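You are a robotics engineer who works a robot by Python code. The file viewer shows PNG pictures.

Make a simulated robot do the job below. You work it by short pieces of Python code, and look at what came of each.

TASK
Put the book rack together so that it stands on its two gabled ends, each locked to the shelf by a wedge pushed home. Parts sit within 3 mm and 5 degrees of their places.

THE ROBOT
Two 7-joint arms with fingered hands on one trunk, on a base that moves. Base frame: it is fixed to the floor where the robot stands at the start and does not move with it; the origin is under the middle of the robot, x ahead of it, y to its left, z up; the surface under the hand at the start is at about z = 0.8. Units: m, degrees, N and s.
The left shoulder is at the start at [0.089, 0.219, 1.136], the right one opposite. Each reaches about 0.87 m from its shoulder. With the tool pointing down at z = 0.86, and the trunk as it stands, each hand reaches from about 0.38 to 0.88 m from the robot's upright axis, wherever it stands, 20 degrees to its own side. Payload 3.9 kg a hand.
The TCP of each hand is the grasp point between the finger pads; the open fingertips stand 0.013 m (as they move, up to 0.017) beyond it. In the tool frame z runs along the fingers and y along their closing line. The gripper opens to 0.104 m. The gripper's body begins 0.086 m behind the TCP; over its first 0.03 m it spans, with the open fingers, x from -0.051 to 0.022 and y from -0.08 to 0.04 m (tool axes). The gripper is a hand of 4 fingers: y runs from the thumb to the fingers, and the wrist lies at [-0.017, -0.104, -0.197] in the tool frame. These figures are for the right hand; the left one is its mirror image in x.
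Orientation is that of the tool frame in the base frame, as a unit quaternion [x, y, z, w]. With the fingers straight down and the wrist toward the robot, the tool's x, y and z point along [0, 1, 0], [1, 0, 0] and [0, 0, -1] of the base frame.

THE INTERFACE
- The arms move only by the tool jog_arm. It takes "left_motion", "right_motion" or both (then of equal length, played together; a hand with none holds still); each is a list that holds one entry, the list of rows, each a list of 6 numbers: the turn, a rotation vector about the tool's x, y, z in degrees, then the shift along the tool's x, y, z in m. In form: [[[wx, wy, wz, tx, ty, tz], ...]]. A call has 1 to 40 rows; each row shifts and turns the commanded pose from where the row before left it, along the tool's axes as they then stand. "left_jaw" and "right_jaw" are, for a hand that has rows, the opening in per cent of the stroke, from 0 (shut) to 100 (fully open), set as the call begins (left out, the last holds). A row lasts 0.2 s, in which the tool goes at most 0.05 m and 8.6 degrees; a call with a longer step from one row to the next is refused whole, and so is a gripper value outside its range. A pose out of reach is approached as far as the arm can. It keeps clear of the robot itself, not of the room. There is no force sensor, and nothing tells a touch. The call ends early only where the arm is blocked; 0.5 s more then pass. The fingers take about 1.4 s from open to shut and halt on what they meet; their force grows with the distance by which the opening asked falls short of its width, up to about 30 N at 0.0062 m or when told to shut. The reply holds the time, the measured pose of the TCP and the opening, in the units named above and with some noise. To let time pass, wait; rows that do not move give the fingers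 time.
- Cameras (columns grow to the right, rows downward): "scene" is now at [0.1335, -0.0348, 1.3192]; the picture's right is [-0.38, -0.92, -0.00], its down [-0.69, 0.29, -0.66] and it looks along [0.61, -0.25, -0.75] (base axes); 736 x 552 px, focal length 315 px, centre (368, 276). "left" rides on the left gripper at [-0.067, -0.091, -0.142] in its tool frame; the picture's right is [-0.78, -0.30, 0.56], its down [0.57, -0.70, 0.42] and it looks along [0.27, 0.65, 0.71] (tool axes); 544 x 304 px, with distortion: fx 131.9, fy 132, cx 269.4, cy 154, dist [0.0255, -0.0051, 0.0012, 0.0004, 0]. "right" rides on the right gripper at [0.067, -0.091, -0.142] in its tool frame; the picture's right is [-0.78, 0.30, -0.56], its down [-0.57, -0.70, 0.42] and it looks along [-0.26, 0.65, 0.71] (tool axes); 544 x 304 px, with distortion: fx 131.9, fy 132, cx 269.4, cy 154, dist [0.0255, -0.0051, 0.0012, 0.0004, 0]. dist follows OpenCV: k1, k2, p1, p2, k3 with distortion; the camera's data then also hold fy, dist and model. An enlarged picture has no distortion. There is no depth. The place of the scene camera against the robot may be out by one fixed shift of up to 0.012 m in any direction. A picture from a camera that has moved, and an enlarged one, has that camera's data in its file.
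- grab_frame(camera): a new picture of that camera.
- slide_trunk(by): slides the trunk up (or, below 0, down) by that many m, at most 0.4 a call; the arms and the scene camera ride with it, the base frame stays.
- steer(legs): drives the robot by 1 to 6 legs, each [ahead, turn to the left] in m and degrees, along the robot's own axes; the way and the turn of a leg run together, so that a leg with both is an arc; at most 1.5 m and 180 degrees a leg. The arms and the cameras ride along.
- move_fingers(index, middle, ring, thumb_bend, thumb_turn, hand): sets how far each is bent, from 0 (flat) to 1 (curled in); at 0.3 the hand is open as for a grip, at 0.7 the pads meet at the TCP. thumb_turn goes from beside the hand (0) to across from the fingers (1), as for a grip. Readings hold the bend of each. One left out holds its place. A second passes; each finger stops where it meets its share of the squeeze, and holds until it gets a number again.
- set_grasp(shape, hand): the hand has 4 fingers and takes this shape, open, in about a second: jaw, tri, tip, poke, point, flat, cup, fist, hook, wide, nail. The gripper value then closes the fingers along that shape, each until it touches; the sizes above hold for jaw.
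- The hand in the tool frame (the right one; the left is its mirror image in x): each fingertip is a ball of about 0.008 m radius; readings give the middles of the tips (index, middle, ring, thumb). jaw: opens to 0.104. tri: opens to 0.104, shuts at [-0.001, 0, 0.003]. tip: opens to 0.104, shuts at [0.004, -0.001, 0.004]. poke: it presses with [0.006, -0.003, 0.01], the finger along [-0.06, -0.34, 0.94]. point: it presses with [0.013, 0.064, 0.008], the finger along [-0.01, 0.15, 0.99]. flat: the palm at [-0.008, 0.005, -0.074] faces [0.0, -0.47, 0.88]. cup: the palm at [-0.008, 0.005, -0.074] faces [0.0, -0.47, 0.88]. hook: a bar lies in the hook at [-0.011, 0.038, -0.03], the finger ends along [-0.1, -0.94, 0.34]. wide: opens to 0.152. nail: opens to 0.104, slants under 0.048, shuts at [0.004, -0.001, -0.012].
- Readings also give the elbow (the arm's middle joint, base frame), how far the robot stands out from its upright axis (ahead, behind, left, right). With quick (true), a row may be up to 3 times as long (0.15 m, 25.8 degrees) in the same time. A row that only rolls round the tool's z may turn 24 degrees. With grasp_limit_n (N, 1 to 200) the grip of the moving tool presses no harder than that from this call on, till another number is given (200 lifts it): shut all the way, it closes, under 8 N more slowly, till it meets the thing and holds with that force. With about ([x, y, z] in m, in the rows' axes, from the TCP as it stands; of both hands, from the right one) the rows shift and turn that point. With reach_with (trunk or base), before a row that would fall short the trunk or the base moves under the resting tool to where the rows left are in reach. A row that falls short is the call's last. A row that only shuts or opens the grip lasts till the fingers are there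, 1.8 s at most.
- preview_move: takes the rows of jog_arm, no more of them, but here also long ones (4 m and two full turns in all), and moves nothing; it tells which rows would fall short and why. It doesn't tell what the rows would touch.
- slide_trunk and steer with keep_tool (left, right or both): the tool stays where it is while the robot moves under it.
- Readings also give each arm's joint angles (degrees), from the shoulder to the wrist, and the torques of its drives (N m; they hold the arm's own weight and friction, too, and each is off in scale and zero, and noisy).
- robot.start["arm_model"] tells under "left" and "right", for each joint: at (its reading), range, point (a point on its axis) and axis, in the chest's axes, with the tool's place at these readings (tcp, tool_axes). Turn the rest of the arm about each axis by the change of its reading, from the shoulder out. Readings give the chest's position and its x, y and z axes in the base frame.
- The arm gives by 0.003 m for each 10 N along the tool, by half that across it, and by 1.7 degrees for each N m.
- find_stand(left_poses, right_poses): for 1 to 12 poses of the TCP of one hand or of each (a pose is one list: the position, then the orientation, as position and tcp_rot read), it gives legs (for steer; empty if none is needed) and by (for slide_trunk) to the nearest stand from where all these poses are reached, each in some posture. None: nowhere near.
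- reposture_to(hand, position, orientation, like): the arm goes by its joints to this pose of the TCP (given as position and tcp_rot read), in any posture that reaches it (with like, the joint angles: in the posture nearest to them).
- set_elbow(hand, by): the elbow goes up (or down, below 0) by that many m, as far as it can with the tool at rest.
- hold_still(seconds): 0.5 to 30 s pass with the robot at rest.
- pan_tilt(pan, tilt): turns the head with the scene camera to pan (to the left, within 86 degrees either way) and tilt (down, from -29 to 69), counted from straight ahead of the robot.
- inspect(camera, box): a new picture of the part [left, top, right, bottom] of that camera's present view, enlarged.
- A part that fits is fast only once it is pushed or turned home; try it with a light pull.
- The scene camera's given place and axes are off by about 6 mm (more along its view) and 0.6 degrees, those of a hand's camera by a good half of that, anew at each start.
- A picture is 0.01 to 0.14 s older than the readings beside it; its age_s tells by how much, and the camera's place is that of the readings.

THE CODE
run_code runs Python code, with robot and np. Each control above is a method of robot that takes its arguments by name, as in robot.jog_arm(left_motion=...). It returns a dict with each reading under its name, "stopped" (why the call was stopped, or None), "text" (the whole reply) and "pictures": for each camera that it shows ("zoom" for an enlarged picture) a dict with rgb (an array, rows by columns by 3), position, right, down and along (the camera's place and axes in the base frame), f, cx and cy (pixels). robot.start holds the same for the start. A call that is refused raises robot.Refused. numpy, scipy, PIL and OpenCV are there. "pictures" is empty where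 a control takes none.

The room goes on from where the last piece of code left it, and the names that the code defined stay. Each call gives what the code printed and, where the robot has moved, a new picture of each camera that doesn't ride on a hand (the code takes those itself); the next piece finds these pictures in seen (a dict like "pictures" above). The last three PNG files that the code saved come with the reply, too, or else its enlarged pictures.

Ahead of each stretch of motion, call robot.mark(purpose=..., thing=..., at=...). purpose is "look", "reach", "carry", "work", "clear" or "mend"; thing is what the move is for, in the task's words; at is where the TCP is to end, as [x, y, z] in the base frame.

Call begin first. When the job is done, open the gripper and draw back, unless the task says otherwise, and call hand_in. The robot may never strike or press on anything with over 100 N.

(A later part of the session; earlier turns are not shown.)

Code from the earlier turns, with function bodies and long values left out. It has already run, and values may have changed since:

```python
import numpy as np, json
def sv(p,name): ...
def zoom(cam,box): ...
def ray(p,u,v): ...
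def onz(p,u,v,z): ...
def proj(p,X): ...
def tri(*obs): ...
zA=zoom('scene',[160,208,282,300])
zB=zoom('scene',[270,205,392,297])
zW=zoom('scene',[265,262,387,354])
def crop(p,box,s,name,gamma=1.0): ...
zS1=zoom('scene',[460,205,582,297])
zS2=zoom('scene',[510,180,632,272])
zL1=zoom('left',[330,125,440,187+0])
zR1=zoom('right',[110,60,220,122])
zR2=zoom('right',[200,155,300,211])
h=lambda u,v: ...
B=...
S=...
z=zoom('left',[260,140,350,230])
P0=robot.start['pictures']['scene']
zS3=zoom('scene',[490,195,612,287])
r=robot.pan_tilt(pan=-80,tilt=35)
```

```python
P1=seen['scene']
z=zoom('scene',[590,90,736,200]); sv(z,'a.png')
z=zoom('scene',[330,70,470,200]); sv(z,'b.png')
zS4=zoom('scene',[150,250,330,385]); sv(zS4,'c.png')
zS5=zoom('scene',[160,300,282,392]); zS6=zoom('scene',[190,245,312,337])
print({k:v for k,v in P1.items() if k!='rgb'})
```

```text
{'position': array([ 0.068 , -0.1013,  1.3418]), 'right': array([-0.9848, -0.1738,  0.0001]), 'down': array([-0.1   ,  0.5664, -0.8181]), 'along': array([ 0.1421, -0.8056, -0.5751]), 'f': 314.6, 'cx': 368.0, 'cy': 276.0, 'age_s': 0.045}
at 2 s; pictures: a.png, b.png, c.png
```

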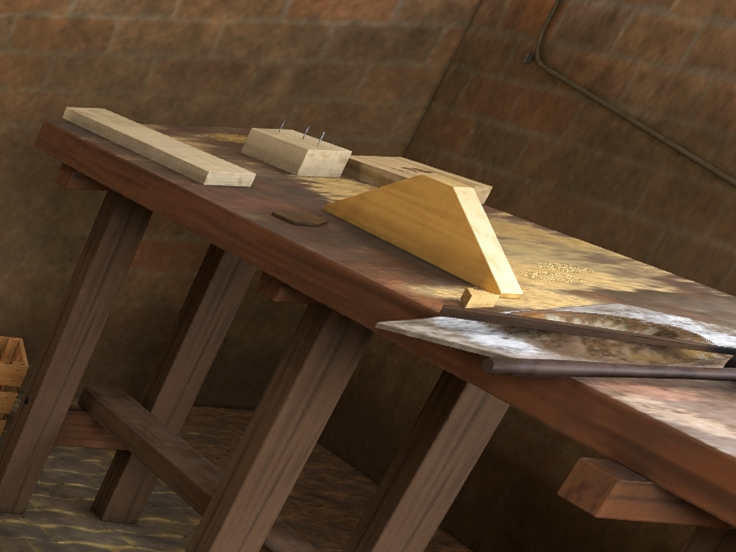

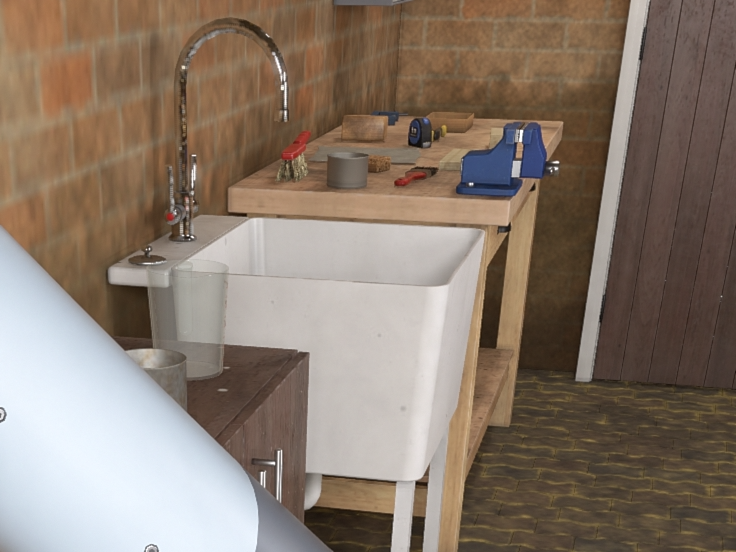

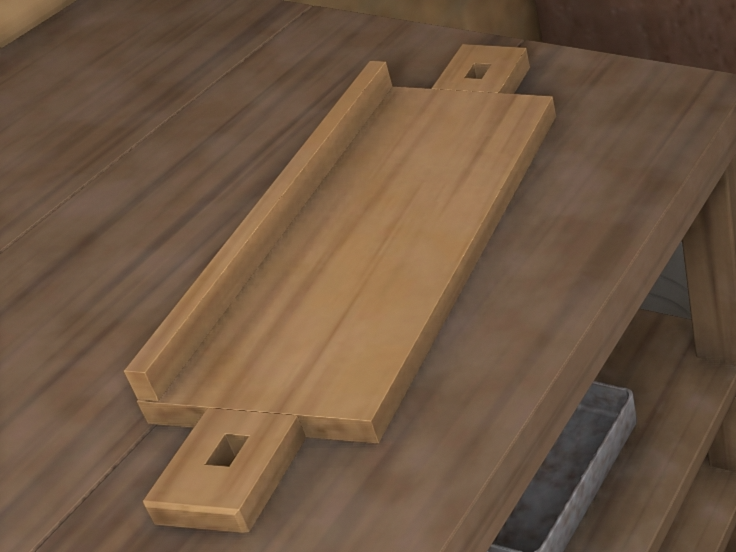

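```python
zt=0.808
print('table',[onz(P0,*q,zt) for q in [(39,446),(682,268),(527,149),(119,215)]])
print('mat',[onz(P0,*q,zt+.006) for q in [(137,349),(401,326),(381,226),(184,239)]])
zb=0.848
pts={k:onz(zB,*v[0],zb) for k,v in B.items()}
o=(pts['ffo']+pts['nfo'])/2; eu=pts['ffo']-pts['nfo']; eu/=np.linalg.norm(eu); ev=np.cross(eu,[0,0,1])
print(o,np.degrees(np.arctan2(eu[1],eu[0])))
for k,p in pts.items(): print(k,np.round([(p-o)@eu*1e3,(p-o)@ev*1e3],1))
def zof(p,top,bot,z):
    X=onz(p,*top,z); d=ray(p,*bot); t=((X-p['position'])[:2]@d[:2])/(d[:2]@d[:2]); return z-(p['position'][2]+t*d[2])
print('thick',zof(zB,(107,418),(117,452),zb),zof(zB,(503,388),(505,422),zb),zof(zA,(82,453),(106,487),zb))
print('runner foot',tri((zB,284,468),(zR1,*h(316,365))),tri((zB,264,470),(zR1,*h(297,367))),tri((zB,461,455),(zR1,*h(456,533))))
A={'ffo':(199,156),'ffi':(179,210),'nfo':(82,453),'ns':(499,421),'fs':(558,132),'rn':(638,288),'rf':(646,232)}
pa={k:onz(zA,*v,zb) for k,v in A.items()}; print(pa)
zs=0.824
S1={'t_far':(77,324),'t_near':(163,413),'sh_near':(374,432),'sh_far':(133,211),'h1':(161,336),'h2':(203,319),'h3':(225,341),'h4':(183,359),'tr1':(202,276),'tr2':(293,360)}
S2={'t_far2':(540,169),'t_near2':(642,232),'sh_near2':(635,331),'g1':(510,220),'g2':(540,207),'g3':(567,224),'g4':(536,237),'tr12':(446,207),'tr22':(549,273)}
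ps={k:onz(zS1,*v,zs) for k,v in S1.items()}; ps.update({k:onz(zS2,*v,zs) for k,v in S2.items()})
el=ps['sh_near']-ps['sh_near2']; el/=np.linalg.norm(el); ew=np.cross(el,[0,0,1]); os_=(ps['tr1']+ps['tr2']+ps['tr12']+ps['tr22'])/4
print(os_,np.degrees(np.arctan2(ew[1],ew[0])))
for k,p in ps.items(): print(k,np.round([(p-os_)@ew*1e3,(p-os_)@el*1e3],1))
print('shelf thick',zof(zS1,(374,432),(359,464),zs),zof(zS2,(635,331),(611,364),zs))
zw=0.821
W={'hf':(243,273),'hn':(264,321),'tn':(469,229),'tf':(457,206)}
pw={k:onz(zW,*v,zw) for k,v in W.items()}; print(pw)
d=lambda a,b:np.linalg.norm(pw[a]-pw[b])*1e3
print(d('hf','hn'),d('tf','tn'),d('hf','tf'),d('hn','tn'),zof(zW,(264,321),(268,339),zw))
for a,b in (('hf','tf'),('hn','tn'),('hf','hn'),('tf','tn')):
    v=pw[b]-pw[a]; print(a,b,np.degrees(np.arctan2(v[1],v[0])))
crop(zW,[220,180,500,360],4,'a.png'); crop(zS5,[0,0,736,552],1.5,'b.png')
```

```text
table [array([0.429 , 0.3655, 0.808 ]), array([ 0.3061, -0.8613,  0.808 ]), array([ 0.8749, -0.9242,  0.808 ]), array([0.9992, 0.3124, 0.808 ])]
mat [array([0.5441, 0.2398, 0.814 ]), array([ 0.4069, -0.2155,  0.814 ]), array([ 0.6883, -0.3003,  0.814 ]), array([0.825 , 0.1552, 0.814 ])]
[ 0.6549 -0.0678  0.848 ] -16.473960201673304
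ffo [73.7  0. ]
ffi [43.9  0.1]
af [27.4 17.5]
an [-28.2  17.6]
nfi [-43.9  -0.1]
nfo [-73.7   0. ]
ns [-74.1 132.8]
rn [-15.  172.1]
rf [ 13.1 172.6]
fs [ 73.5 133. ]
m1 [25.1 44.1]
m2 [24.8 62.5]
m3 [-25.   62.4]
m4 [-25.   44.1]
mat [ 57.8 206.3]
thick 0.017468320848964103 0.017378924258932837 0.017495713103018007
runner foot (array([ 0.5737, -0.0997,  0.8122]), array([0.0019, 0.0019])) (array([ 0.5745, -0.0937,  0.809 ]), array([0.001, 0.001])) (array([ 0.556 , -0.1608,  0.8074]), array([0.0008, 0.0008]))
{'ffo': array([0.789 , 0.1235, 0.848 ]), 'ffi': array([0.7598, 0.1316, 0.848 ]), 'nfo': array([0.6471, 0.165 , 0.848 ]), 'ns': array([0.6091, 0.0373, 0.848 ]), 'fs': array([ 0.7511, -0.0041,  0.848 ]), 'rn': array([ 0.6542, -0.0168,  0.848 ]), 'rf': array([ 0.6821, -0.0248,  0.848 ])}
[ 0.4858 -0.6437  0.824 ] 3.9838595913908916
t_far [ 24.9 207.2]
t_near [-23.7 208.4]
sh_near [-63.6 148.4]
sh_far [ 64.4 147.9]
h1 [  6.3 183.7]
h2 [  6.2 163.9]
h3 [ -6.1 164.5]
h4 [ -6.3 184.3]
tr1 [ 24.1 148.7]
tr2 [-24.5 149.1]
t_far2 [  24.9 -207.8]
t_near2 [ -23.6 -207.5]
sh_near2 [ -63.6 -147.9]
g1 [   6.5 -165.2]
g2 [   6.9 -184.3]
g3 [  -6.  -184.2]
g4 [  -6.1 -165. ]
tr12 [  24.7 -148.7]
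tr22 [ -24.2 -149.1]
shelf thick 0.01670838835159094 0.017205512575556692
{'hf': array([ 0.5123, -0.0599,  0.821 ]), 'hn': array([ 0.4915, -0.0611,  0.821 ]), 'tn': array([ 0.5011, -0.1334,  0.821 ]), 'tf': array([ 0.5116, -0.1329,  0.821 ])}
20.804633000335702 10.602115605728493 73.07574796749975 72.90974689618136 0.010099208256939995
hf tf -90.51927791301992
hn tn -82.5033307366245
hf hn -176.4915574694353
tf tn -177.3674930088446
at 2 s; pictures: a.png, b.png
```

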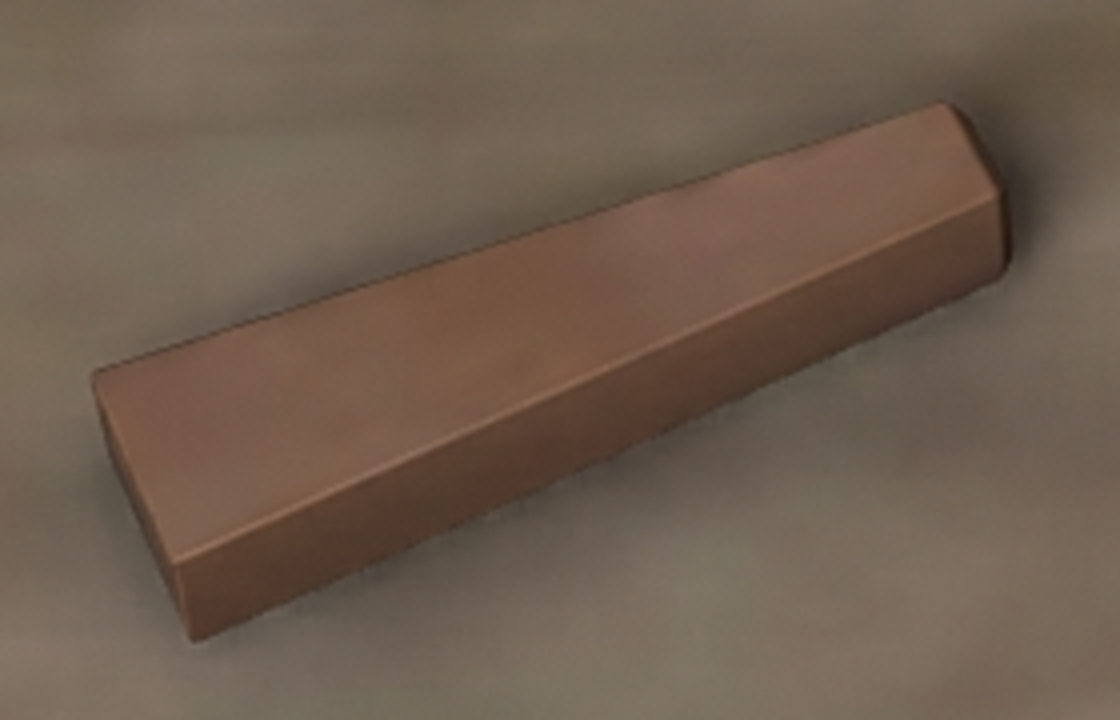

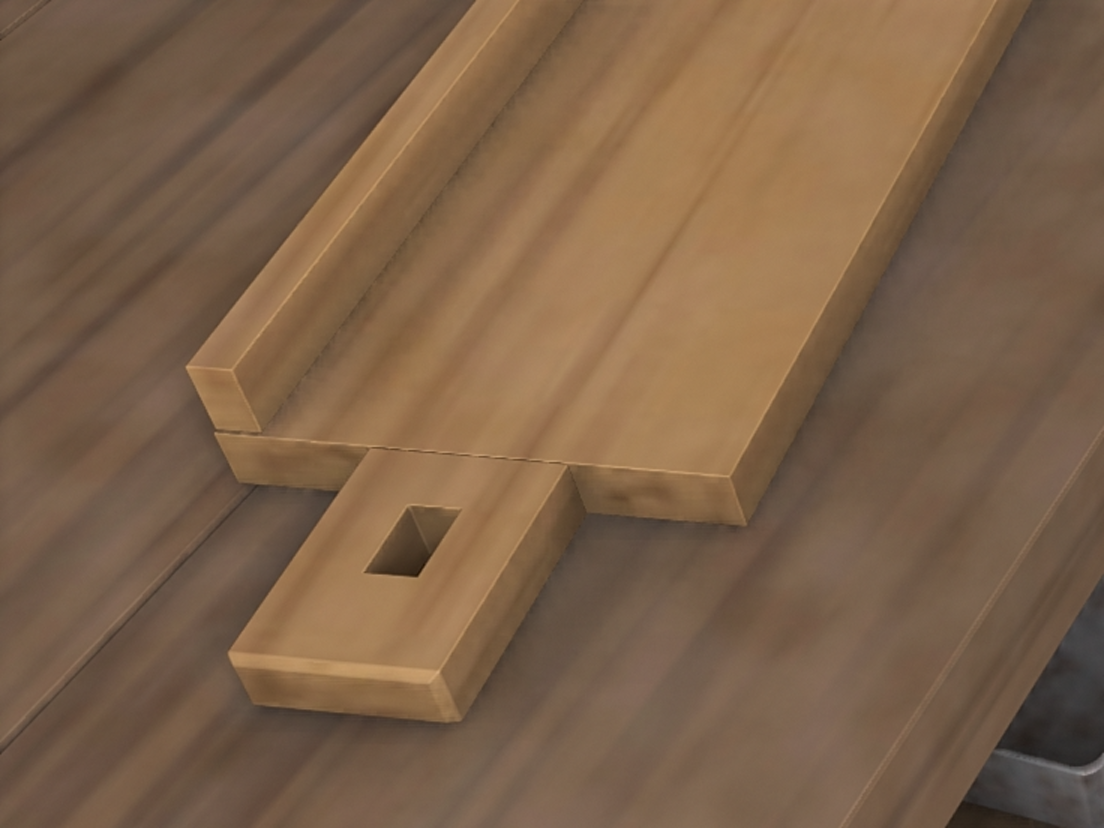

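```python
src=r'''
import numpy as np, cv2
from scipy.spatial.transform import Rotation as Rot
from scipy.optimize import least_squares
from scipy.spatial import ConvexHull
from scipy.ndimage import map_coordinates, gaussian_filter
from PIL import Image
def rv(v): return Rot.from_rotvec(v).as_matrix()
def T(R=None,p=None):
    M=np.eye(4)
    if R is not None: M[:3,:3]=R
    if p is not None: M[:3,3]=p
    return M
def inv(M): return T(M[:3,:3].T,-M[:3,:3].T@M[:3,3])
def ap(M,X): return np.asarray(X)@M[:3,:3].T+M[:3,3]
def Rx(a): return rv([np.radians(a),0,0])
def Ry(a): return rv([0,np.radians(a),0])
def Rz(a): return rv([0,0,np.radians(a)])
DIM0=dict(W=74.3,fi=44.3,aw=28.0,ah=17.7,hs=134.,H=174.,rw=14.2,T=17.7,mw=25.2,m0=44.4,m1=63.,
  Ws=64.,L=148.7,Ts=17.,wt=24.3,lt=62.,c=2.5,h0=15.8,h1=35.5,hw=6.3,tr=12.,hr=23.,ri=1.0,
  Lw=75.,wh=10.4,wp=5.3,tw=5.3,sk=0.0,wc=2.0)
def loop(idx): return [(idx[i],idx[(i+1)%len(idx)]) for i in range(len(idx))]
def model(kind,d):
    V=[];E=[];C=[]
    def add(P):
        n=len(V);V.extend(P);return list(range(n,n+len(P)))
    def prism(P,Q,conv=True):
        a=add(P);b=add(Q);E.extend(loop(a)+loop(b)+list(zip(a,b)))
        if conv:C.append(P+Q)
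    if kind=='end':
        W,fi,aw,ah,hs,H,rw,t,mw,m0,m1=[d[k] for k in 'W fi aw ah hs H rw T mw m0 m1'.split()];t/=2
        ex=lambda O,y:[(x,y,z) for x,z in O]
        O=[(-W,0),(-fi,0),(-aw,ah),(aw,ah),(fi,0),(W,0),(W,hs),(rw,H),(-rw,H),(-W,hs)]
        prism(ex(O,-t),ex(O,t),False)
        O=[(-mw,m0),(mw,m0),(mw,m1),(-mw,m1)]; prism(ex(O,-t),ex(O,t),False)
        for O in ([(-W,m1),(W,m1),(W,hs),(rw,H),(-rw,H),(-W,hs)],[(-W,ah),(W,ah),(W,m0),(-W,m0)],[(mw,ah),(W,ah),(W,hs),(mw,hs)],[(-mw,ah),(-W,ah),(-W,hs),(-mw,hs)],[(fi,0),(W,0),(W,ah+1),(aw,ah+1),(aw,ah)],[(-fi,0),(-W,0),(-W,ah+1),(-aw,ah+1),(-aw,ah)]):
            C.append(ex(O,-t)+ex(O,t))
    if kind=='shelf':
        Ws,L,Ts,wt,lt,c,h0,h1,hw,tr,hr,ri=[d[k] for k in 'Ws L Ts wt lt c h0 h1 hw tr hr ri'.split()]
        ex=lambda O,z:[(x,y,z) for x,y in O]
        rect=lambda a,b,c_,d_:[(a,c_),(b,c_),(b,d_),(a,d_)]
        e=L+lt-c
        O=[(-Ws,-L),(-wt,-L),(-wt,-e),(wt,-e),(wt,-L),(Ws,-L),(Ws,L),(wt,L),(wt,e),(-wt,e),(-wt,L),(-Ws,L)]
        prism(ex(O,0),ex(O,Ts),False)
        O=rect(-Ws,Ws,-L,L);C.append(ex(O,0)+ex(O,Ts))
        O=rect(Ws-tr,Ws,-L+ri,L-ri);prism(ex(O,Ts),ex(O,Ts+hr))
        for s in(1,-1):
            O=rect(-hw,hw,s*(L+h0),s*(L+h1));prism(ex(O,0),ex(O,Ts),False)
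            for O in(rect(-wt,-hw,s*L,s*e),rect(hw,wt,s*L,s*e),rect(-wt,wt,s*L,s*(L+h0)),rect(-wt,wt,s*(L+h1),s*e)): C.append(ex(O,0)+ex(O,Ts))
            C.append([(x,s*e,z) for x in(-wt,wt) for z in(0,Ts)]+[(x,s*(e+c),z) for x in(-wt+c,wt-c) for z in(c,Ts-c)])
    if kind=='wedge':
        Lw,wh,wp,tw,sk,wc=[d[k] for k in 'Lw wh wp tw sk wc'.split()]
        P=[(-tw,-wh,Lw),(tw,-wh,Lw),(tw,wh,Lw),(-tw,wh,Lw)];Q=[(-tw,sk-wp,wc),(tw,sk-wp,wc),(tw,sk+wp,wc),(-tw,sk+wp,wc)]
        prism(P,Q)
    return np.array(V,float)/1e3,np.array(E),[np.array(c,float)/1e3 for c in C]
def hulls(C): return [ConvexHull(c).equations for c in C]
def blocked(H,o,X,eps=0.0002,back=0.001):
    D=X-o;n=np.linalg.norm(D,axis=1);out=np.zeros(len(X),bool)
    for eq in H:
        a=D@eq[:,:3].T;b=-(eq[:,:3]@o+eq[:,3]+eps)
        with np.errstate(divide='ignore',invalid='ignore'): t=b/a
        t0=np.where(a<0,t,-np.inf).max(1);t1=np.where(a>0,t,np.inf).min(1)
        out|=(np.maximum(t0,0)<np.minimum(t1,1-back/n))
    return out
def camT(p):
    R=np.stack([p['right'],p['down'],p['along']],1);U,_,Vt=np.linalg.svd(R);return T(U@Vt,p['position'])
def pix(p,Xc):
    x=Xc[:,0]/Xc[:,2];y=Xc[:,1]/Xc[:,2]
    if p.get('dist') is not None:
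        k1,k2,p1,p2,k3=p['dist'];r=x*x+y*y;g=1+k1*r+k2*r*r+k3*r**3
        x,y=x*g+2*p1*x*y+p2*(r+2*x*x),y*g+p1*(r+2*y*y)+2*p2*x*y
    return np.stack([p['f']*x+p['cx'],p.get('fy',p['f'])*y+p['cy']],1)
def samples(p,Tc,objs,dim,name,step=10):
    kind,To=objs[name];V,E,C=model(kind,dim);Mi=inv(Tc)@To;Vc=ap(Mi,V);I=[];S=[]
    h,w=p['rgb'].shape[:2]
    for i,(a,b) in enumerate(E):
        if min(Vc[a,2],Vc[b,2])<0.02: continue
        uv=pix(p,Vc[[a,b]]);l=np.linalg.norm(uv[1]-uv[0]);n=int(min(l/step,60))
        if l<8: continue
        n=max(n,1);m=min(4/l,0.5)
        s=m+(1-2*m)*(np.arange(n)+.5)/n;I+=[i]*n;S+=list(s)
    if not I: return np.zeros((0,2),int),np.zeros(0)
    I=np.array(I);S=np.array(S);ab=E[I];X=V[ab[:,0]]*(1-S[:,None])+V[ab[:,1]]*S[:,None]
    Xc=ap(Mi,X);uv=pix(p,Xc);ok=(uv[:,0]>6)&(uv[:,0]<w-7)&(uv[:,1]>6)&(uv[:,1]<h-7)&(np.hypot(Xc[:,0],Xc[:,1])/Xc[:,2]<2.6)
    Xw=ap(To,X)
    for k,(kd,Tk) in objs.items():
        Ti=inv(Tk);ok&=~blocked(hulls(model(kd,dim)[2]),ap(Ti,Tc[:3,3]),ap(Ti,Xw))
    return ab[ok],S[ok]
def uvn(p,Mi,V,ab,S):
    X=V[ab[:,0]]*(1-S[:,None])+V[ab[:,1]]*S[:,None];D=V[ab[:,1]]-V[ab[:,0]]
    uv=pix(p,ap(Mi,X));t=pix(p,ap(Mi,X+1e-3*D))-uv;t/=np.linalg.norm(t,axis=1)[:,None]+1e-12
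    return uv,np.stack([-t[:,1],t[:,0]],1)
def prep(p):
    if '_im' not in p:
        im=p['rgb'].astype(np.float32);p['_im']=np.stack([gaussian_filter(im[...,c],0.7) for c in range(3)])
        mx=im.max(2);mn=im.min(2);sat=(mx-mn)/(mx+1)
        p['_sat']=sat
    return p['_im']
def search(p,uv,n,k,thr=2.5):
    im=prep(p);s=np.arange(-k-1,k+1.01,.5);t=np.stack([n[:,1],-n[:,0]],1)
    P=uv[:,None,None,:]+s[None,:,None,None]*n[:,None,None,:]+np.arange(-3,3.1,1.5)[None,None,:,None]*t[:,None,None,:]
    pr=np.stack([map_coordinates(im[c],[P[...,1]-OFF,P[...,0]-OFF],order=1,mode='nearest').mean(2) for c in range(3)],-1)
    g=np.linalg.norm(pr[:,4:]-pr[:,:-4],axis=2)/2;sg=s[2:-2]
    j=(g*np.exp(-.5*(sg/(k*0.8))**2)).argmax(1);r=np.arange(len(j))
    for _ in range(2):
        jj=np.clip(j,1,len(sg)-2);j=jj+np.stack([g[r,jj-1],g[r,jj],g[r,jj+1]],1).argmax(1)-1
    ok=(j>0)&(j<len(sg)-1);j=np.clip(j,1,len(sg)-2)
    a,b,c=g[r,j-1],g[r,j],g[r,j+1];off=sg[j]+.5*np.clip(.5*(a-c)/(a-2*b+c-1e-9),-1,1)
    ok&=b>thr
    q=uv+off[:,None]*n
    sat=np.maximum(*[map_coordinates(p['_sat'],[q[:,1]+e*n[:,1],q[:,0]+e*n[:,0]],order=1,mode='nearest') for e in(-2.5,2.5)])
    ok&=sat>0.25
    if 'mask' in p:
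        ok&=map_coordinates(p['mask'].astype(float),[q[:,1],q[:,0]],order=0,mode='nearest')<.5
    return q,ok,b
OFF=0.5
def draw(p,Tc,objs,dim,name=None,s=1.5,box=None,col=(0,255,255),pts=None):
    im=cv2.resize(p['rgb'],None,fx=s,fy=s,interpolation=cv2.INTER_CUBIC)
    for k,(kd,To) in objs.items():
        ab,S=samples(p,Tc,objs,dim,k,step=4)
        if len(S)==0: continue
        uv,_=uvn(p,inv(Tc)@To,model(kd,dim)[0],ab,S)
        for u in uv*s: 
            x,y=int(u[0]),int(u[1]); im[y:y+1,x:x+1]=col; cv2.circle(im,(x,y),1,col,-1) if s>=1.5 else None
    if pts is not None:
        for X,r in pts:
            Xc=ap(inv(Tc),np.atleast_2d(X));u=pix(p,Xc)[0]*s
            cv2.circle(im,(int(u[0]),int(u[1])),max(1,int(r*p['f']/Xc[0,2]*s)),(255,0,0),1,cv2.LINE_AA)
    if box is not None: im=im[int(box[1]*s):int(box[3]*s),int(box[0]*s):int(box[2]*s)]
    if name: Image.fromarray(im).save(name)
    return im
def upd(M,x): return M@T(rv(x[3:6]),x[:3])
def fit_pose(pics,objs,dim,name,ks=(12,8,5,3),prior=(0.02,0.3),centre=None,verbose=True,Wp=None):
    """pics: list of (picture, true camera pose). Fits one object's pose."""
    objs=dict(objs);kind,To=objs[name];T0=To.copy();V=model(kind,dim)[0]
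    c=V.mean(0) if centre is None else np.array(centre);C=T(None,c);Ci=inv(C);x=np.zeros(6)
    pw=np.r_[[1/prior[0]]*3,[1/prior[1]]*3] if Wp is None else Wp
    for k in ks:
        M=[]
        for p,Tc in pics:
            ab,S=samples(p,Tc,objs,dim,name)
            if len(S)==0: continue
            uv,n=uvn(p,inv(Tc)@objs[name][1],V,ab,S);q,ok,g=search(p,uv,n,k)
            M.append((p,inv(Tc),ab[ok],S[ok],q[ok],n[ok]))
        def res(x):
            Tx=upd(T0@C,x)@Ci;r=[((uvn(p,Ti@Tx,V,ab,S)[0]-q)*n).sum(1) for p,Ti,ab,S,q,n in M]
            return np.concatenate(r+[x*pw])
        o=least_squares(res,x,loss='cauchy',f_scale=max(0.8,k/4),x_scale=np.r_[[1e-3]*3,[1e-2]*3]);x=o.x
        objs[name]=(kind,upd(T0@C,x)@Ci)
    r=o.fun[:-6];sd=np.sqrt(np.diag(np.linalg.inv(o.jac.T@o.jac)))
    if verbose: print(name,'n',len(r),'med',np.round(np.median(abs(r)),2),'in',np.round((abs(r)<1.5).mean(),2),'sd mm',np.round(sd[:3]*1e3,2),'deg',np.round(np.degrees(sd[3:]),2),'moved',np.round(x[:3]*1e3,1),np.round(np.degrees(x[3:]),1))
    return objs[name][1]
'''
open('vis.py','w').write(src); exec(src)
dim=dict(DIM0)
def end_flat(o,head,ztop):
    # end frame: x width, y thickness, z feet->ridge ; lying: z -> right(-y), y -> up
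    return T(Rz(head)@np.array([[1,0,0],[0,0,-1],[0,1,0]],float),[o[0],o[1],ztop-dim['T']/2e3])
objs={'B':('end',end_flat([0.6549,-0.0678],-16.4,0.848)),'A':('end',end_flat([0.718,0.1443],-16.4,0.848)),
 'S':('shelf',T(Rz(4.0),[0.4858,-0.6437,0.807])),
 'W1':('wedge',T(Rz(3.5)@np.array([[0,1,0],[0,0,1],[1,0,0]],float),[0.5064,-0.135,0.8155]))}
print(np.linalg.det(objs['B'][1][:3,:3]),np.linalg.det(objs['W1'][1][:3,:3]))
for n,ps_ in (('B',[zB]),('A',[zA]),('S',[zS1,zS2]),('W1',[zW])):
    objs[n]=(objs[n][0],fit_pose([(p,camT(p)) for p in ps_],objs,dim,n,prior=(0.002,0.02)))
draw(zB,camT(zB),objs,dim,'a.png');draw(zS1,camT(zS1),objs,dim,'b.png');draw(zW,camT(zW),objs,dim,'c.png',s=3,box=[200,170,520,370]);
```

```text
1.0000000000000002 0.9999999999999996
B n 248 med 0.33 in 0.98 sd mm [0.37 0.35 0.06] deg [0.09 0.08 0.07] moved [ 4.1 -3.9 -1.2] [ 0.2 -0.   0.1]
A n 269 med 0.38 in 0.99 sd mm [0.41 0.37 0.21] deg [0.07 0.07 0.07] moved [ 4.3 -4.2 -2.9] [ 0.1 -0.1  0.1]
S n 611 med 0.16 in 0.91 sd mm [0.16 0.31 0.23] deg [0.03 0.07 0.02] moved [ 0.4 -1.  -0.9] [-0.1 -0.1  0. ]
W1 n 83 med 0.23 in 0.96 sd mm [2.39 1.74 0.26] deg [0.47 0.63 0.62] moved [ 4.4 -3.4  0.5] [0.2 0.1 1.5]
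at 2 s; pictures: a.png, b.png, c.png
```

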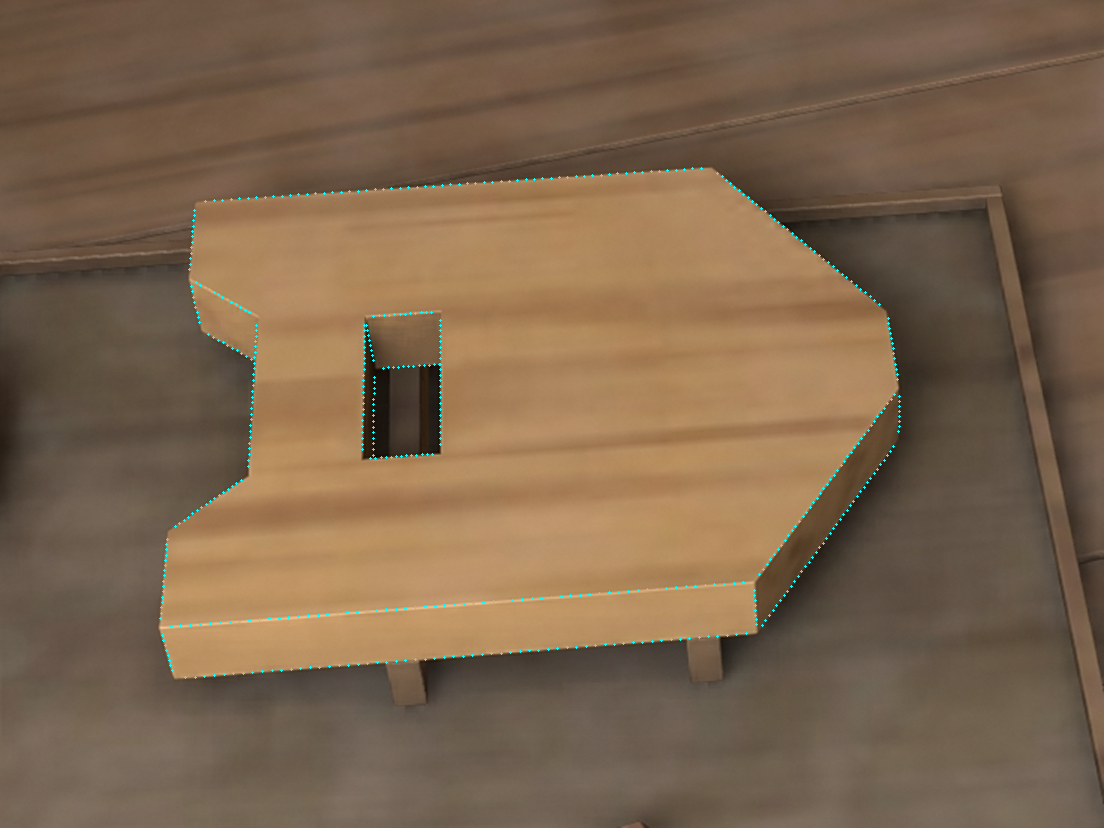

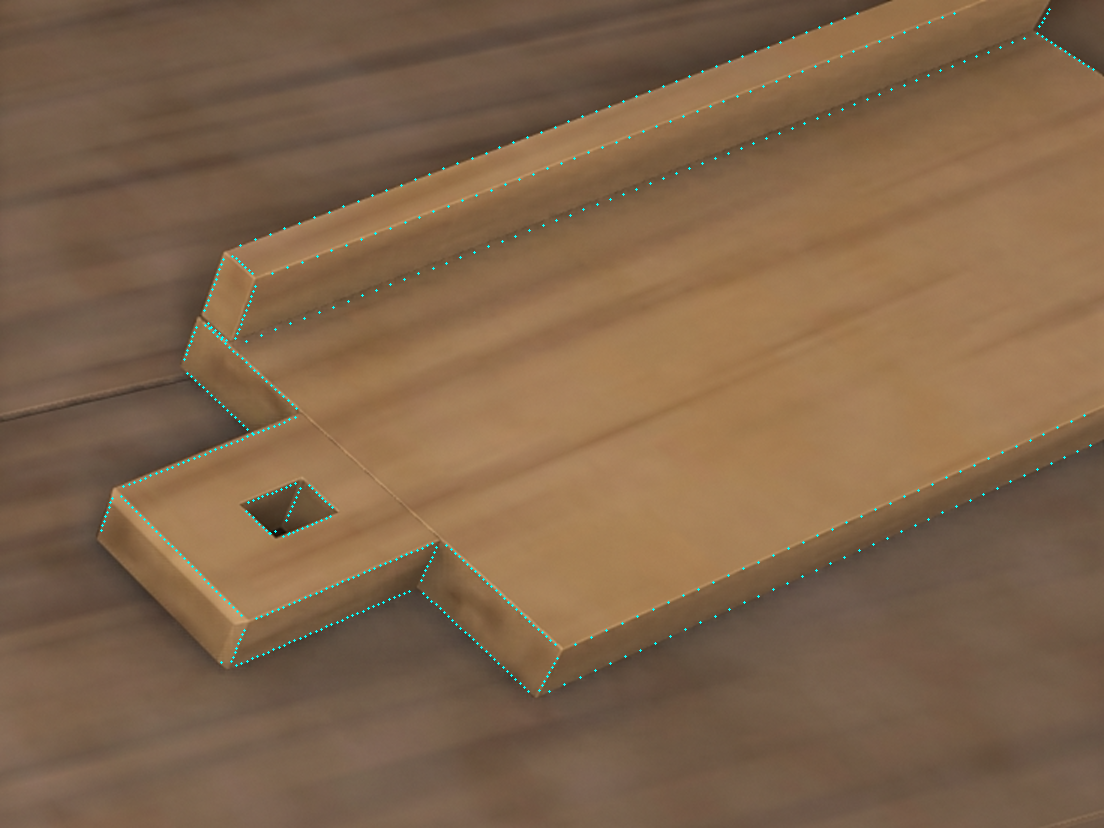

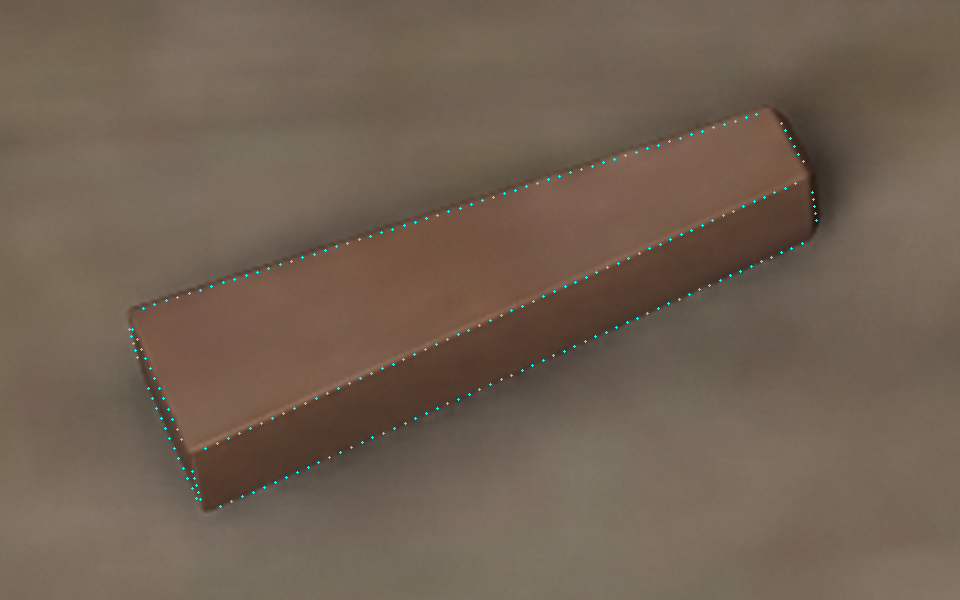

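```python
src2=r'''
from scipy.sparse import lil_matrix
class BA:
    def __init__(s,dim):
        s.dim=dict(dim);s.cam={c:np.zeros(6) for c in('scene','left','right')};s.shift=np.zeros(3)
        s.pose={};s.flat={};s.shots=[];s.dx={};s.extra=[];s.dimsd={}
    def camtrue(s,cam,p,head=0.,dx=None,ce=None,sh=None):
        ce=s.cam[cam] if ce is None else ce;sh=s.shift if sh is None else sh
        M=upd(camT(p),ce)
        if dx is not None: M=upd(M,dx)
        if cam=='scene': M[:3,3]+=Rz(head)@sh
        return M
    def add(s,cam,pics,state,head=0.,use=None,sd=1.0):
        s.shots.append(dict(cam=cam,pics=pics,state=dict(state),head=head,use=use or list(state),dx=np.zeros(6),sd=sd));return s.shots[-1]
    def objs(s,state): return {k:s.pose[v] for k,v in state.items()}
    def match(s,k,only=None):
        for sh in (only or s.shots):
            ob=s.objs(sh['state']);sh['M']=[]
            for p in sh['pics']:
                Tc=s.camtrue(sh['cam'],p,sh['head'],sh['dx'])
                for n in sh['use']:
                    ab,S=samples(p,Tc,ob,s.dim,n,step=14)
                    if len(S)<4: continue
                    uv,nn=uvn(p,inv(Tc)@ob[n][1],model(ob[n][0],s.dim)[0],ab,S);q,ok,g=search(p,uv,nn,k)
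                    if ok.sum()>3: sh['M'].append((p,sh['state'][n],ab[ok],S[ok],q[ok],nn[ok]))
    def solve(s,fs=1.0,dims=(),verbose=True):
        idx={};x0=[];pw=[];pm=[]
        def reg(key,val,sd,mean=None):
            idx[key]=np.arange(len(x0),len(x0)+len(val));x0.extend(val);pw.extend(1/np.array(sd,float));pm.extend(np.zeros(len(val)) if mean is None else mean)
        rad=np.radians
        reg('scene',s.cam['scene'],[.003,.003,.005]+[rad(.4)]*3)
        for c in('left','right'): reg(c,s.cam[c],[.002,.002,.003]+[rad(.25)]*3)
        reg('shift',s.shift,[.005]*3)
        for d in dims: reg(d,[s.dim[d]/1e3],[.003],[DIM0[d]/1e3])
        used=sorted({m[1] for sh in s.shots for m in sh['M']})
        for k in used: reg(('o',k),np.zeros(6),[.05]*3+[.5]*3)
        for i,sh in enumerate(s.shots): reg(('s',i),sh['dx'],np.array([.0002]*3+[rad(.04)]*3)*sh['sd'])
        x0=np.array(x0);pw=np.array(pw);pm=np.array(pm)
        def un(x):
            d=dict(s.dim);d.update({k:x[idx[k]][0]*1e3 for k in dims})
            return d,{k:(upd(s.pose[k][1],x[idx[('o',k)]]) if k in used else s.pose[k][1]) for k in s.pose}
        def rho(r): return np.sign(r)*fs*np.sqrt(np.log1p((r/fs)**2))
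        def res(x,raw=False):
            d,P=un(x);V={k:model(k,d)[0] for k in('end','shelf','wedge')};r=[]
            for i,sh in enumerate(s.shots):
                if not sh['M']: continue
                Ti=inv(s.camtrue(sh['cam'],sh['pics'][0],sh['head'],x[idx[('s',i)]],x[idx[sh['cam']]],x[idx['shift']]))
                for p,k,ab,S,q,n in sh['M']:
                    v=V[s.pose[k][0]];X=v[ab[:,0]]*(1-S[:,None])+v[ab[:,1]]*S[:,None]
                    e=((pix(p,ap(Ti@P[k],X))-q)*n).sum(1);r.append(e if raw else rho(e)/1.5)
            if raw: return r
            ctx=dict(P=P,d=d,cam=lambda c,p,head=0.:s.camtrue(c,p,head,None,x[idx[c]],x[idx['shift']]))
            return np.concatenate(r+[(x-pm)*pw]+[np.ravel(f(ctx)) for f in s.extra])
        x=x0.copy();r=res(x);lam=1e-6
        for it in range(6):
            J=np.stack([(res(x+1e-6*e)-r)/1e-6 for e in np.eye(len(x))],1);H=J.T@J
            for _ in range(8):
                st=-np.linalg.solve(H+lam*np.diag(np.diag(H)),J.T@r);r2=res(x+st)
                if r2@r2<r@r: break
                lam*=10
            else: break
            done=r@r-r2@r2<0.3;x=x+st;r=r2;lam=max(lam/100,1e-10)
            if done: break
        sd=np.sqrt(np.diag(np.linalg.inv(H)));raw=res(x,True);d,P=un(x)
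        s.dim=d
        for k in used: s.pose[k]=(s.pose[k][0],P[k])
        for c in s.cam: s.cam[c]=x[idx[c]]
        s.shift=x[idx['shift']]
        for i,sh in enumerate(s.shots): sh['dx']=x[idx[('s',i)]]
        s.sd={k:sd[v] for k,v in idx.items()}
        if verbose:
            print('med',[round(float(np.median(abs(e))),2) for e in raw],'cost',round(r@r,1),len(r))
            f=lambda v:np.round(np.r_[v[:3]*1e3,np.degrees(v[3:])],2)
            for c in s.cam: print(c,f(s.cam[c]),'+-',f(s.sd[c]))
            print('shift',np.round(s.shift*1e3,1),{k:round(float(d[k]),2) for k in dims})
            for k in used: print(k,np.round(P[k][:3,3],4),np.round(s.sd[('o',k)][:3]*1e3,1))
'''
open('ba.py','w').write(src2); exec(src2)
zL2=zoom('left',[270,150,350,220]); zL3=zoom('left',[335,150,435,210]); zL4=zoom('left',[365,200,445,250])
zR3=zoom('right',[60,5,165,70]); zR4=zoom('right',[80,80,150,125]); zR5=zoom('right',[265,200,335,245])
zS7=zoom('scene',[0,440,122,532])
ba=BA(dim)
for k in objs: ba.pose[k+'0']=objs[k]
st0={k:k+'0' for k in objs}
ba.add('scene',[zA,zB,zW,zS1,zS2,zS3],st0); ba.add('scene',[zS5,zS6,zS7],st0)
ba.add('left',[zL1,zL2,zL3,zL4],st0); ba.add('right',[zR1,zR2,zR3,zR4,zR5],st0)
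# rough per-shot alignment first
def prealign(ba,sh,ks=(16,10,6,4)):
    for k in ks:
        ba.match(k,[sh]); V={kk:model(kk,ba.dim)[0] for kk in('end','shelf','wedge')}
        def res(dx):
            Ti=inv(ba.camtrue(sh['cam'],sh['pics'][0],sh['head'],dx))
            return np.concatenate([((uvn(p,Ti@ba.pose[o][1],V[ba.pose[o][0]],ab,S)[0]-q)*n).sum(1) for p,o,ab,S,q,n in sh['M']]+[dx*np.r_[[100]*3,[50]*3]])
        o=least_squares(res,sh['dx'],loss='cauchy',f_scale=k/4,x_scale=1e-3); sh['dx']=o.x
    print(sh['cam'],np.round(sh['dx'][:3]*1e3,1),np.round(np.degrees(sh['dx'][3:]),2),np.median(abs(o.fun)))
for sh in ba.shots: prealign(ba,sh)
ba.match(4)
ba.extra=[lambda c:np.r_[c['P']['A0'][2,[0,2]],c['P']['B0'][2,[0,2]],c['P']['S0'][2,[0,1]],c['P']['W10'][2,[1,2]]/3]/0.0005,
          lambda c:[(c['P']['A0'][2,3]-c['P']['B0'][2,3])/0.0001]]
alld=[k for k in DIM0 if k not in('c','wc','lt')]+['lt']
ba.solve(fs=3,dims=alld,verbose=False); ba.match(4); ba.solve(fs=1,dims=alld,verbose=False); ba.match(3); ba.solve(fs=.8,dims=alld)
```

```text
scene [-0.1 -0.1 -0. ] [-0.01  0.    0.  ] 0.2398107965889988
scene [1.  0.9 1.7] [ 0.   -0.    0.13] 0.31809495361603946
left [ -9.4 -59.6  11.3] [-6.23  2.55  3.64] 0.6228513220988158
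right [-5.1  4.3  1.7] [0.18 0.56 0.26] 0.4650687869094047
med [0.33, 0.24, 0.35, 0.12, 0.19, 0.17, 0.17, 0.24, 0.22, 0.52, 0.18, 0.21, 0.22, 0.33, 0.1, 0.23, 0.12, 0.08, 0.2, 0.27, 0.63, 0.11, 0.34] cost 179.5 2773
scene [-0.5   1.71  3.95 -0.09 -0.   -0.14] +- [0.77 2.16 2.06 0.05 0.11 0.1 ]
left [ 0.61 -0.73 -3.01 -0.06  0.25 -0.01] +- [1.68 1.6  2.14 0.17 0.14 0.13]
right [-0.48 -1.65  3.42 -0.1   0.17  0.04] +- [1.63 1.67 2.   0.11 0.11 0.1 ]
shift [1.2 1.6 5.7] {'W': 74.57, 'fi': 44.24, 'aw': 27.95, 'ah': 17.96, 'hs': 134.75, 'H': 174.44, 'rw': 13.99, 'T': 17.88, 'mw': 25.21, 'm0': 44.7, 'm1': 63.32, 'Ws': 65.25, 'L': 150.01, 'Ts': 16.96, 'wt': 25.2, 'h0': 15.91, 'h1': 35.37, 'hw': 6.53, 'tr': 11.92, 'hr': 20.91, 'ri': 1.96, 'Lw': 75.28, 'wh': 10.31, 'wp': 5.49, 'tw': 5.68, 'sk': -0.06, 'lt': 62.08}
A0 [0.7258 0.1488 0.8341] [2.6 3.1 2.9]
B0 [ 0.6628 -0.0656  0.8341] [2.4 3.1 2. ]
S0 [ 0.4922 -0.6467  0.8042] [2.2 2.8 3.3]
W10 [ 0.5094 -0.1333  0.8147] [3.2 2.6 1.6]
at 2 s; pictures: 039_zoom.png, 040_zoom.png, 041_zoom.png
```

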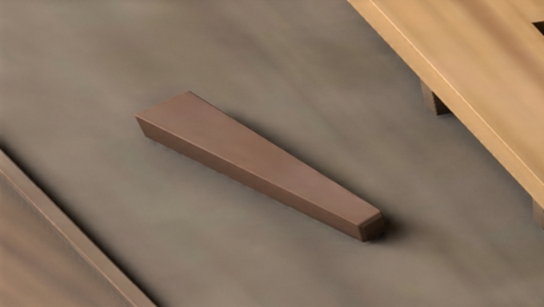

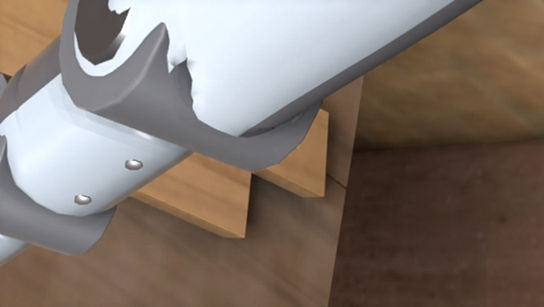

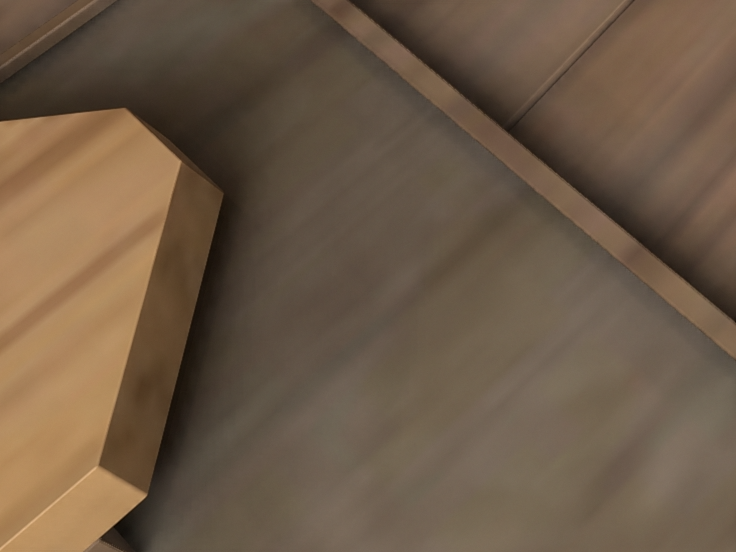

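```python
def sheet(ims,name,cols=2):
    h=max(i.shape[0] for i in ims);w=max(i.shape[1] for i in ims);rows=-(-len(ims)//cols)
    M=np.zeros((rows*h,cols*w,3),np.uint8)
    for k,i in enumerate(ims): M[k//cols*h:k//cols*h+i.shape[0],k%cols*w:k%cols*w+i.shape[1]]=i
    Image.fromarray(M).save(name)
def show(sh,name,s=1.0,cols=2,sel=None):
    ps=sh['pics'] if sel is None else [sh['pics'][i] for i in sel]
    sheet([draw(p,ba.camtrue(sh['cam'],p,sh['head'],sh['dx']),ba.objs(sh['state']),ba.dim,None,s) for p in ps],name,cols)
for k,fs in((10,3),(6,2),(4,1),(3,.8)):
    ba.match(k); ba.solve(fs=fs,dims=alld,verbose=(k==3))
show(ba.shots[2],'a.png',1.4);show(ba.shots[3],'b.png',1.4,sel=[0,1,2,3]);show(ba.shots[1],'c.png',1,sel=[0,1])
print([np.round(sh['dx'][:3]*1e3,2) for sh in ba.shots])
```

```text
med [0.33, 0.25, 0.36, 0.13, 0.19, 0.17, 0.17, 0.24, 0.22, 0.54, 0.17, 0.21, 0.24, 0.36, 0.12, 0.23, 0.12, 0.08, 0.2, 0.27, 0.63, 0.12, 0.34] cost 179.4 2776
scene [-0.49  1.72  3.97 -0.09 -0.   -0.14] +- [0.77 2.15 2.06 0.05 0.11 0.1 ]
left [ 0.62 -0.7  -3.01 -0.05  0.24 -0.01] +- [1.68 1.6  2.14 0.17 0.14 0.13]
right [-0.45 -1.68  3.45 -0.1   0.17  0.04] +- [1.63 1.67 2.   0.11 0.11 0.1 ]
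shift [1.2 1.6 5.8] {'W': 74.58, 'fi': 44.24, 'aw': 27.95, 'ah': 17.96, 'hs': 134.76, 'H': 174.44, 'rw': 13.99, 'T': 17.88, 'mw': 25.21, 'm0': 44.7, 'm1': 63.32, 'Ws': 65.25, 'L': 150.01, 'Ts': 16.96, 'wt': 25.2, 'h0': 15.9, 'h1': 35.37, 'hw': 6.54, 'tr': 11.92, 'hr': 20.91, 'ri': 1.96, 'Lw': 75.28, 'wh': 10.31, 'wp': 5.49, 'tw': 5.69, 'sk': -0.08, 'lt': 62.08}
A0 [0.7258 0.1488 0.8341] [2.6 3.1 2.9]
B0 [ 0.6628 -0.0656  0.8341] [2.4 3.1 2. ]
S0 [ 0.4922 -0.6467  0.8042] [2.2 2.8 3.2]
W10 [ 0.5094 -0.1333  0.8147] [3.2 2.6 1.6]
[array([-0.  ,  0.03,  0.01]), array([ 0.  , -0.03, -0.  ]), array([ 0.01, -0.01, -0.01]), array([-0.  , -0.02,  0.02])]
at 2 s; pictures: a.png, b.png, c.png
```

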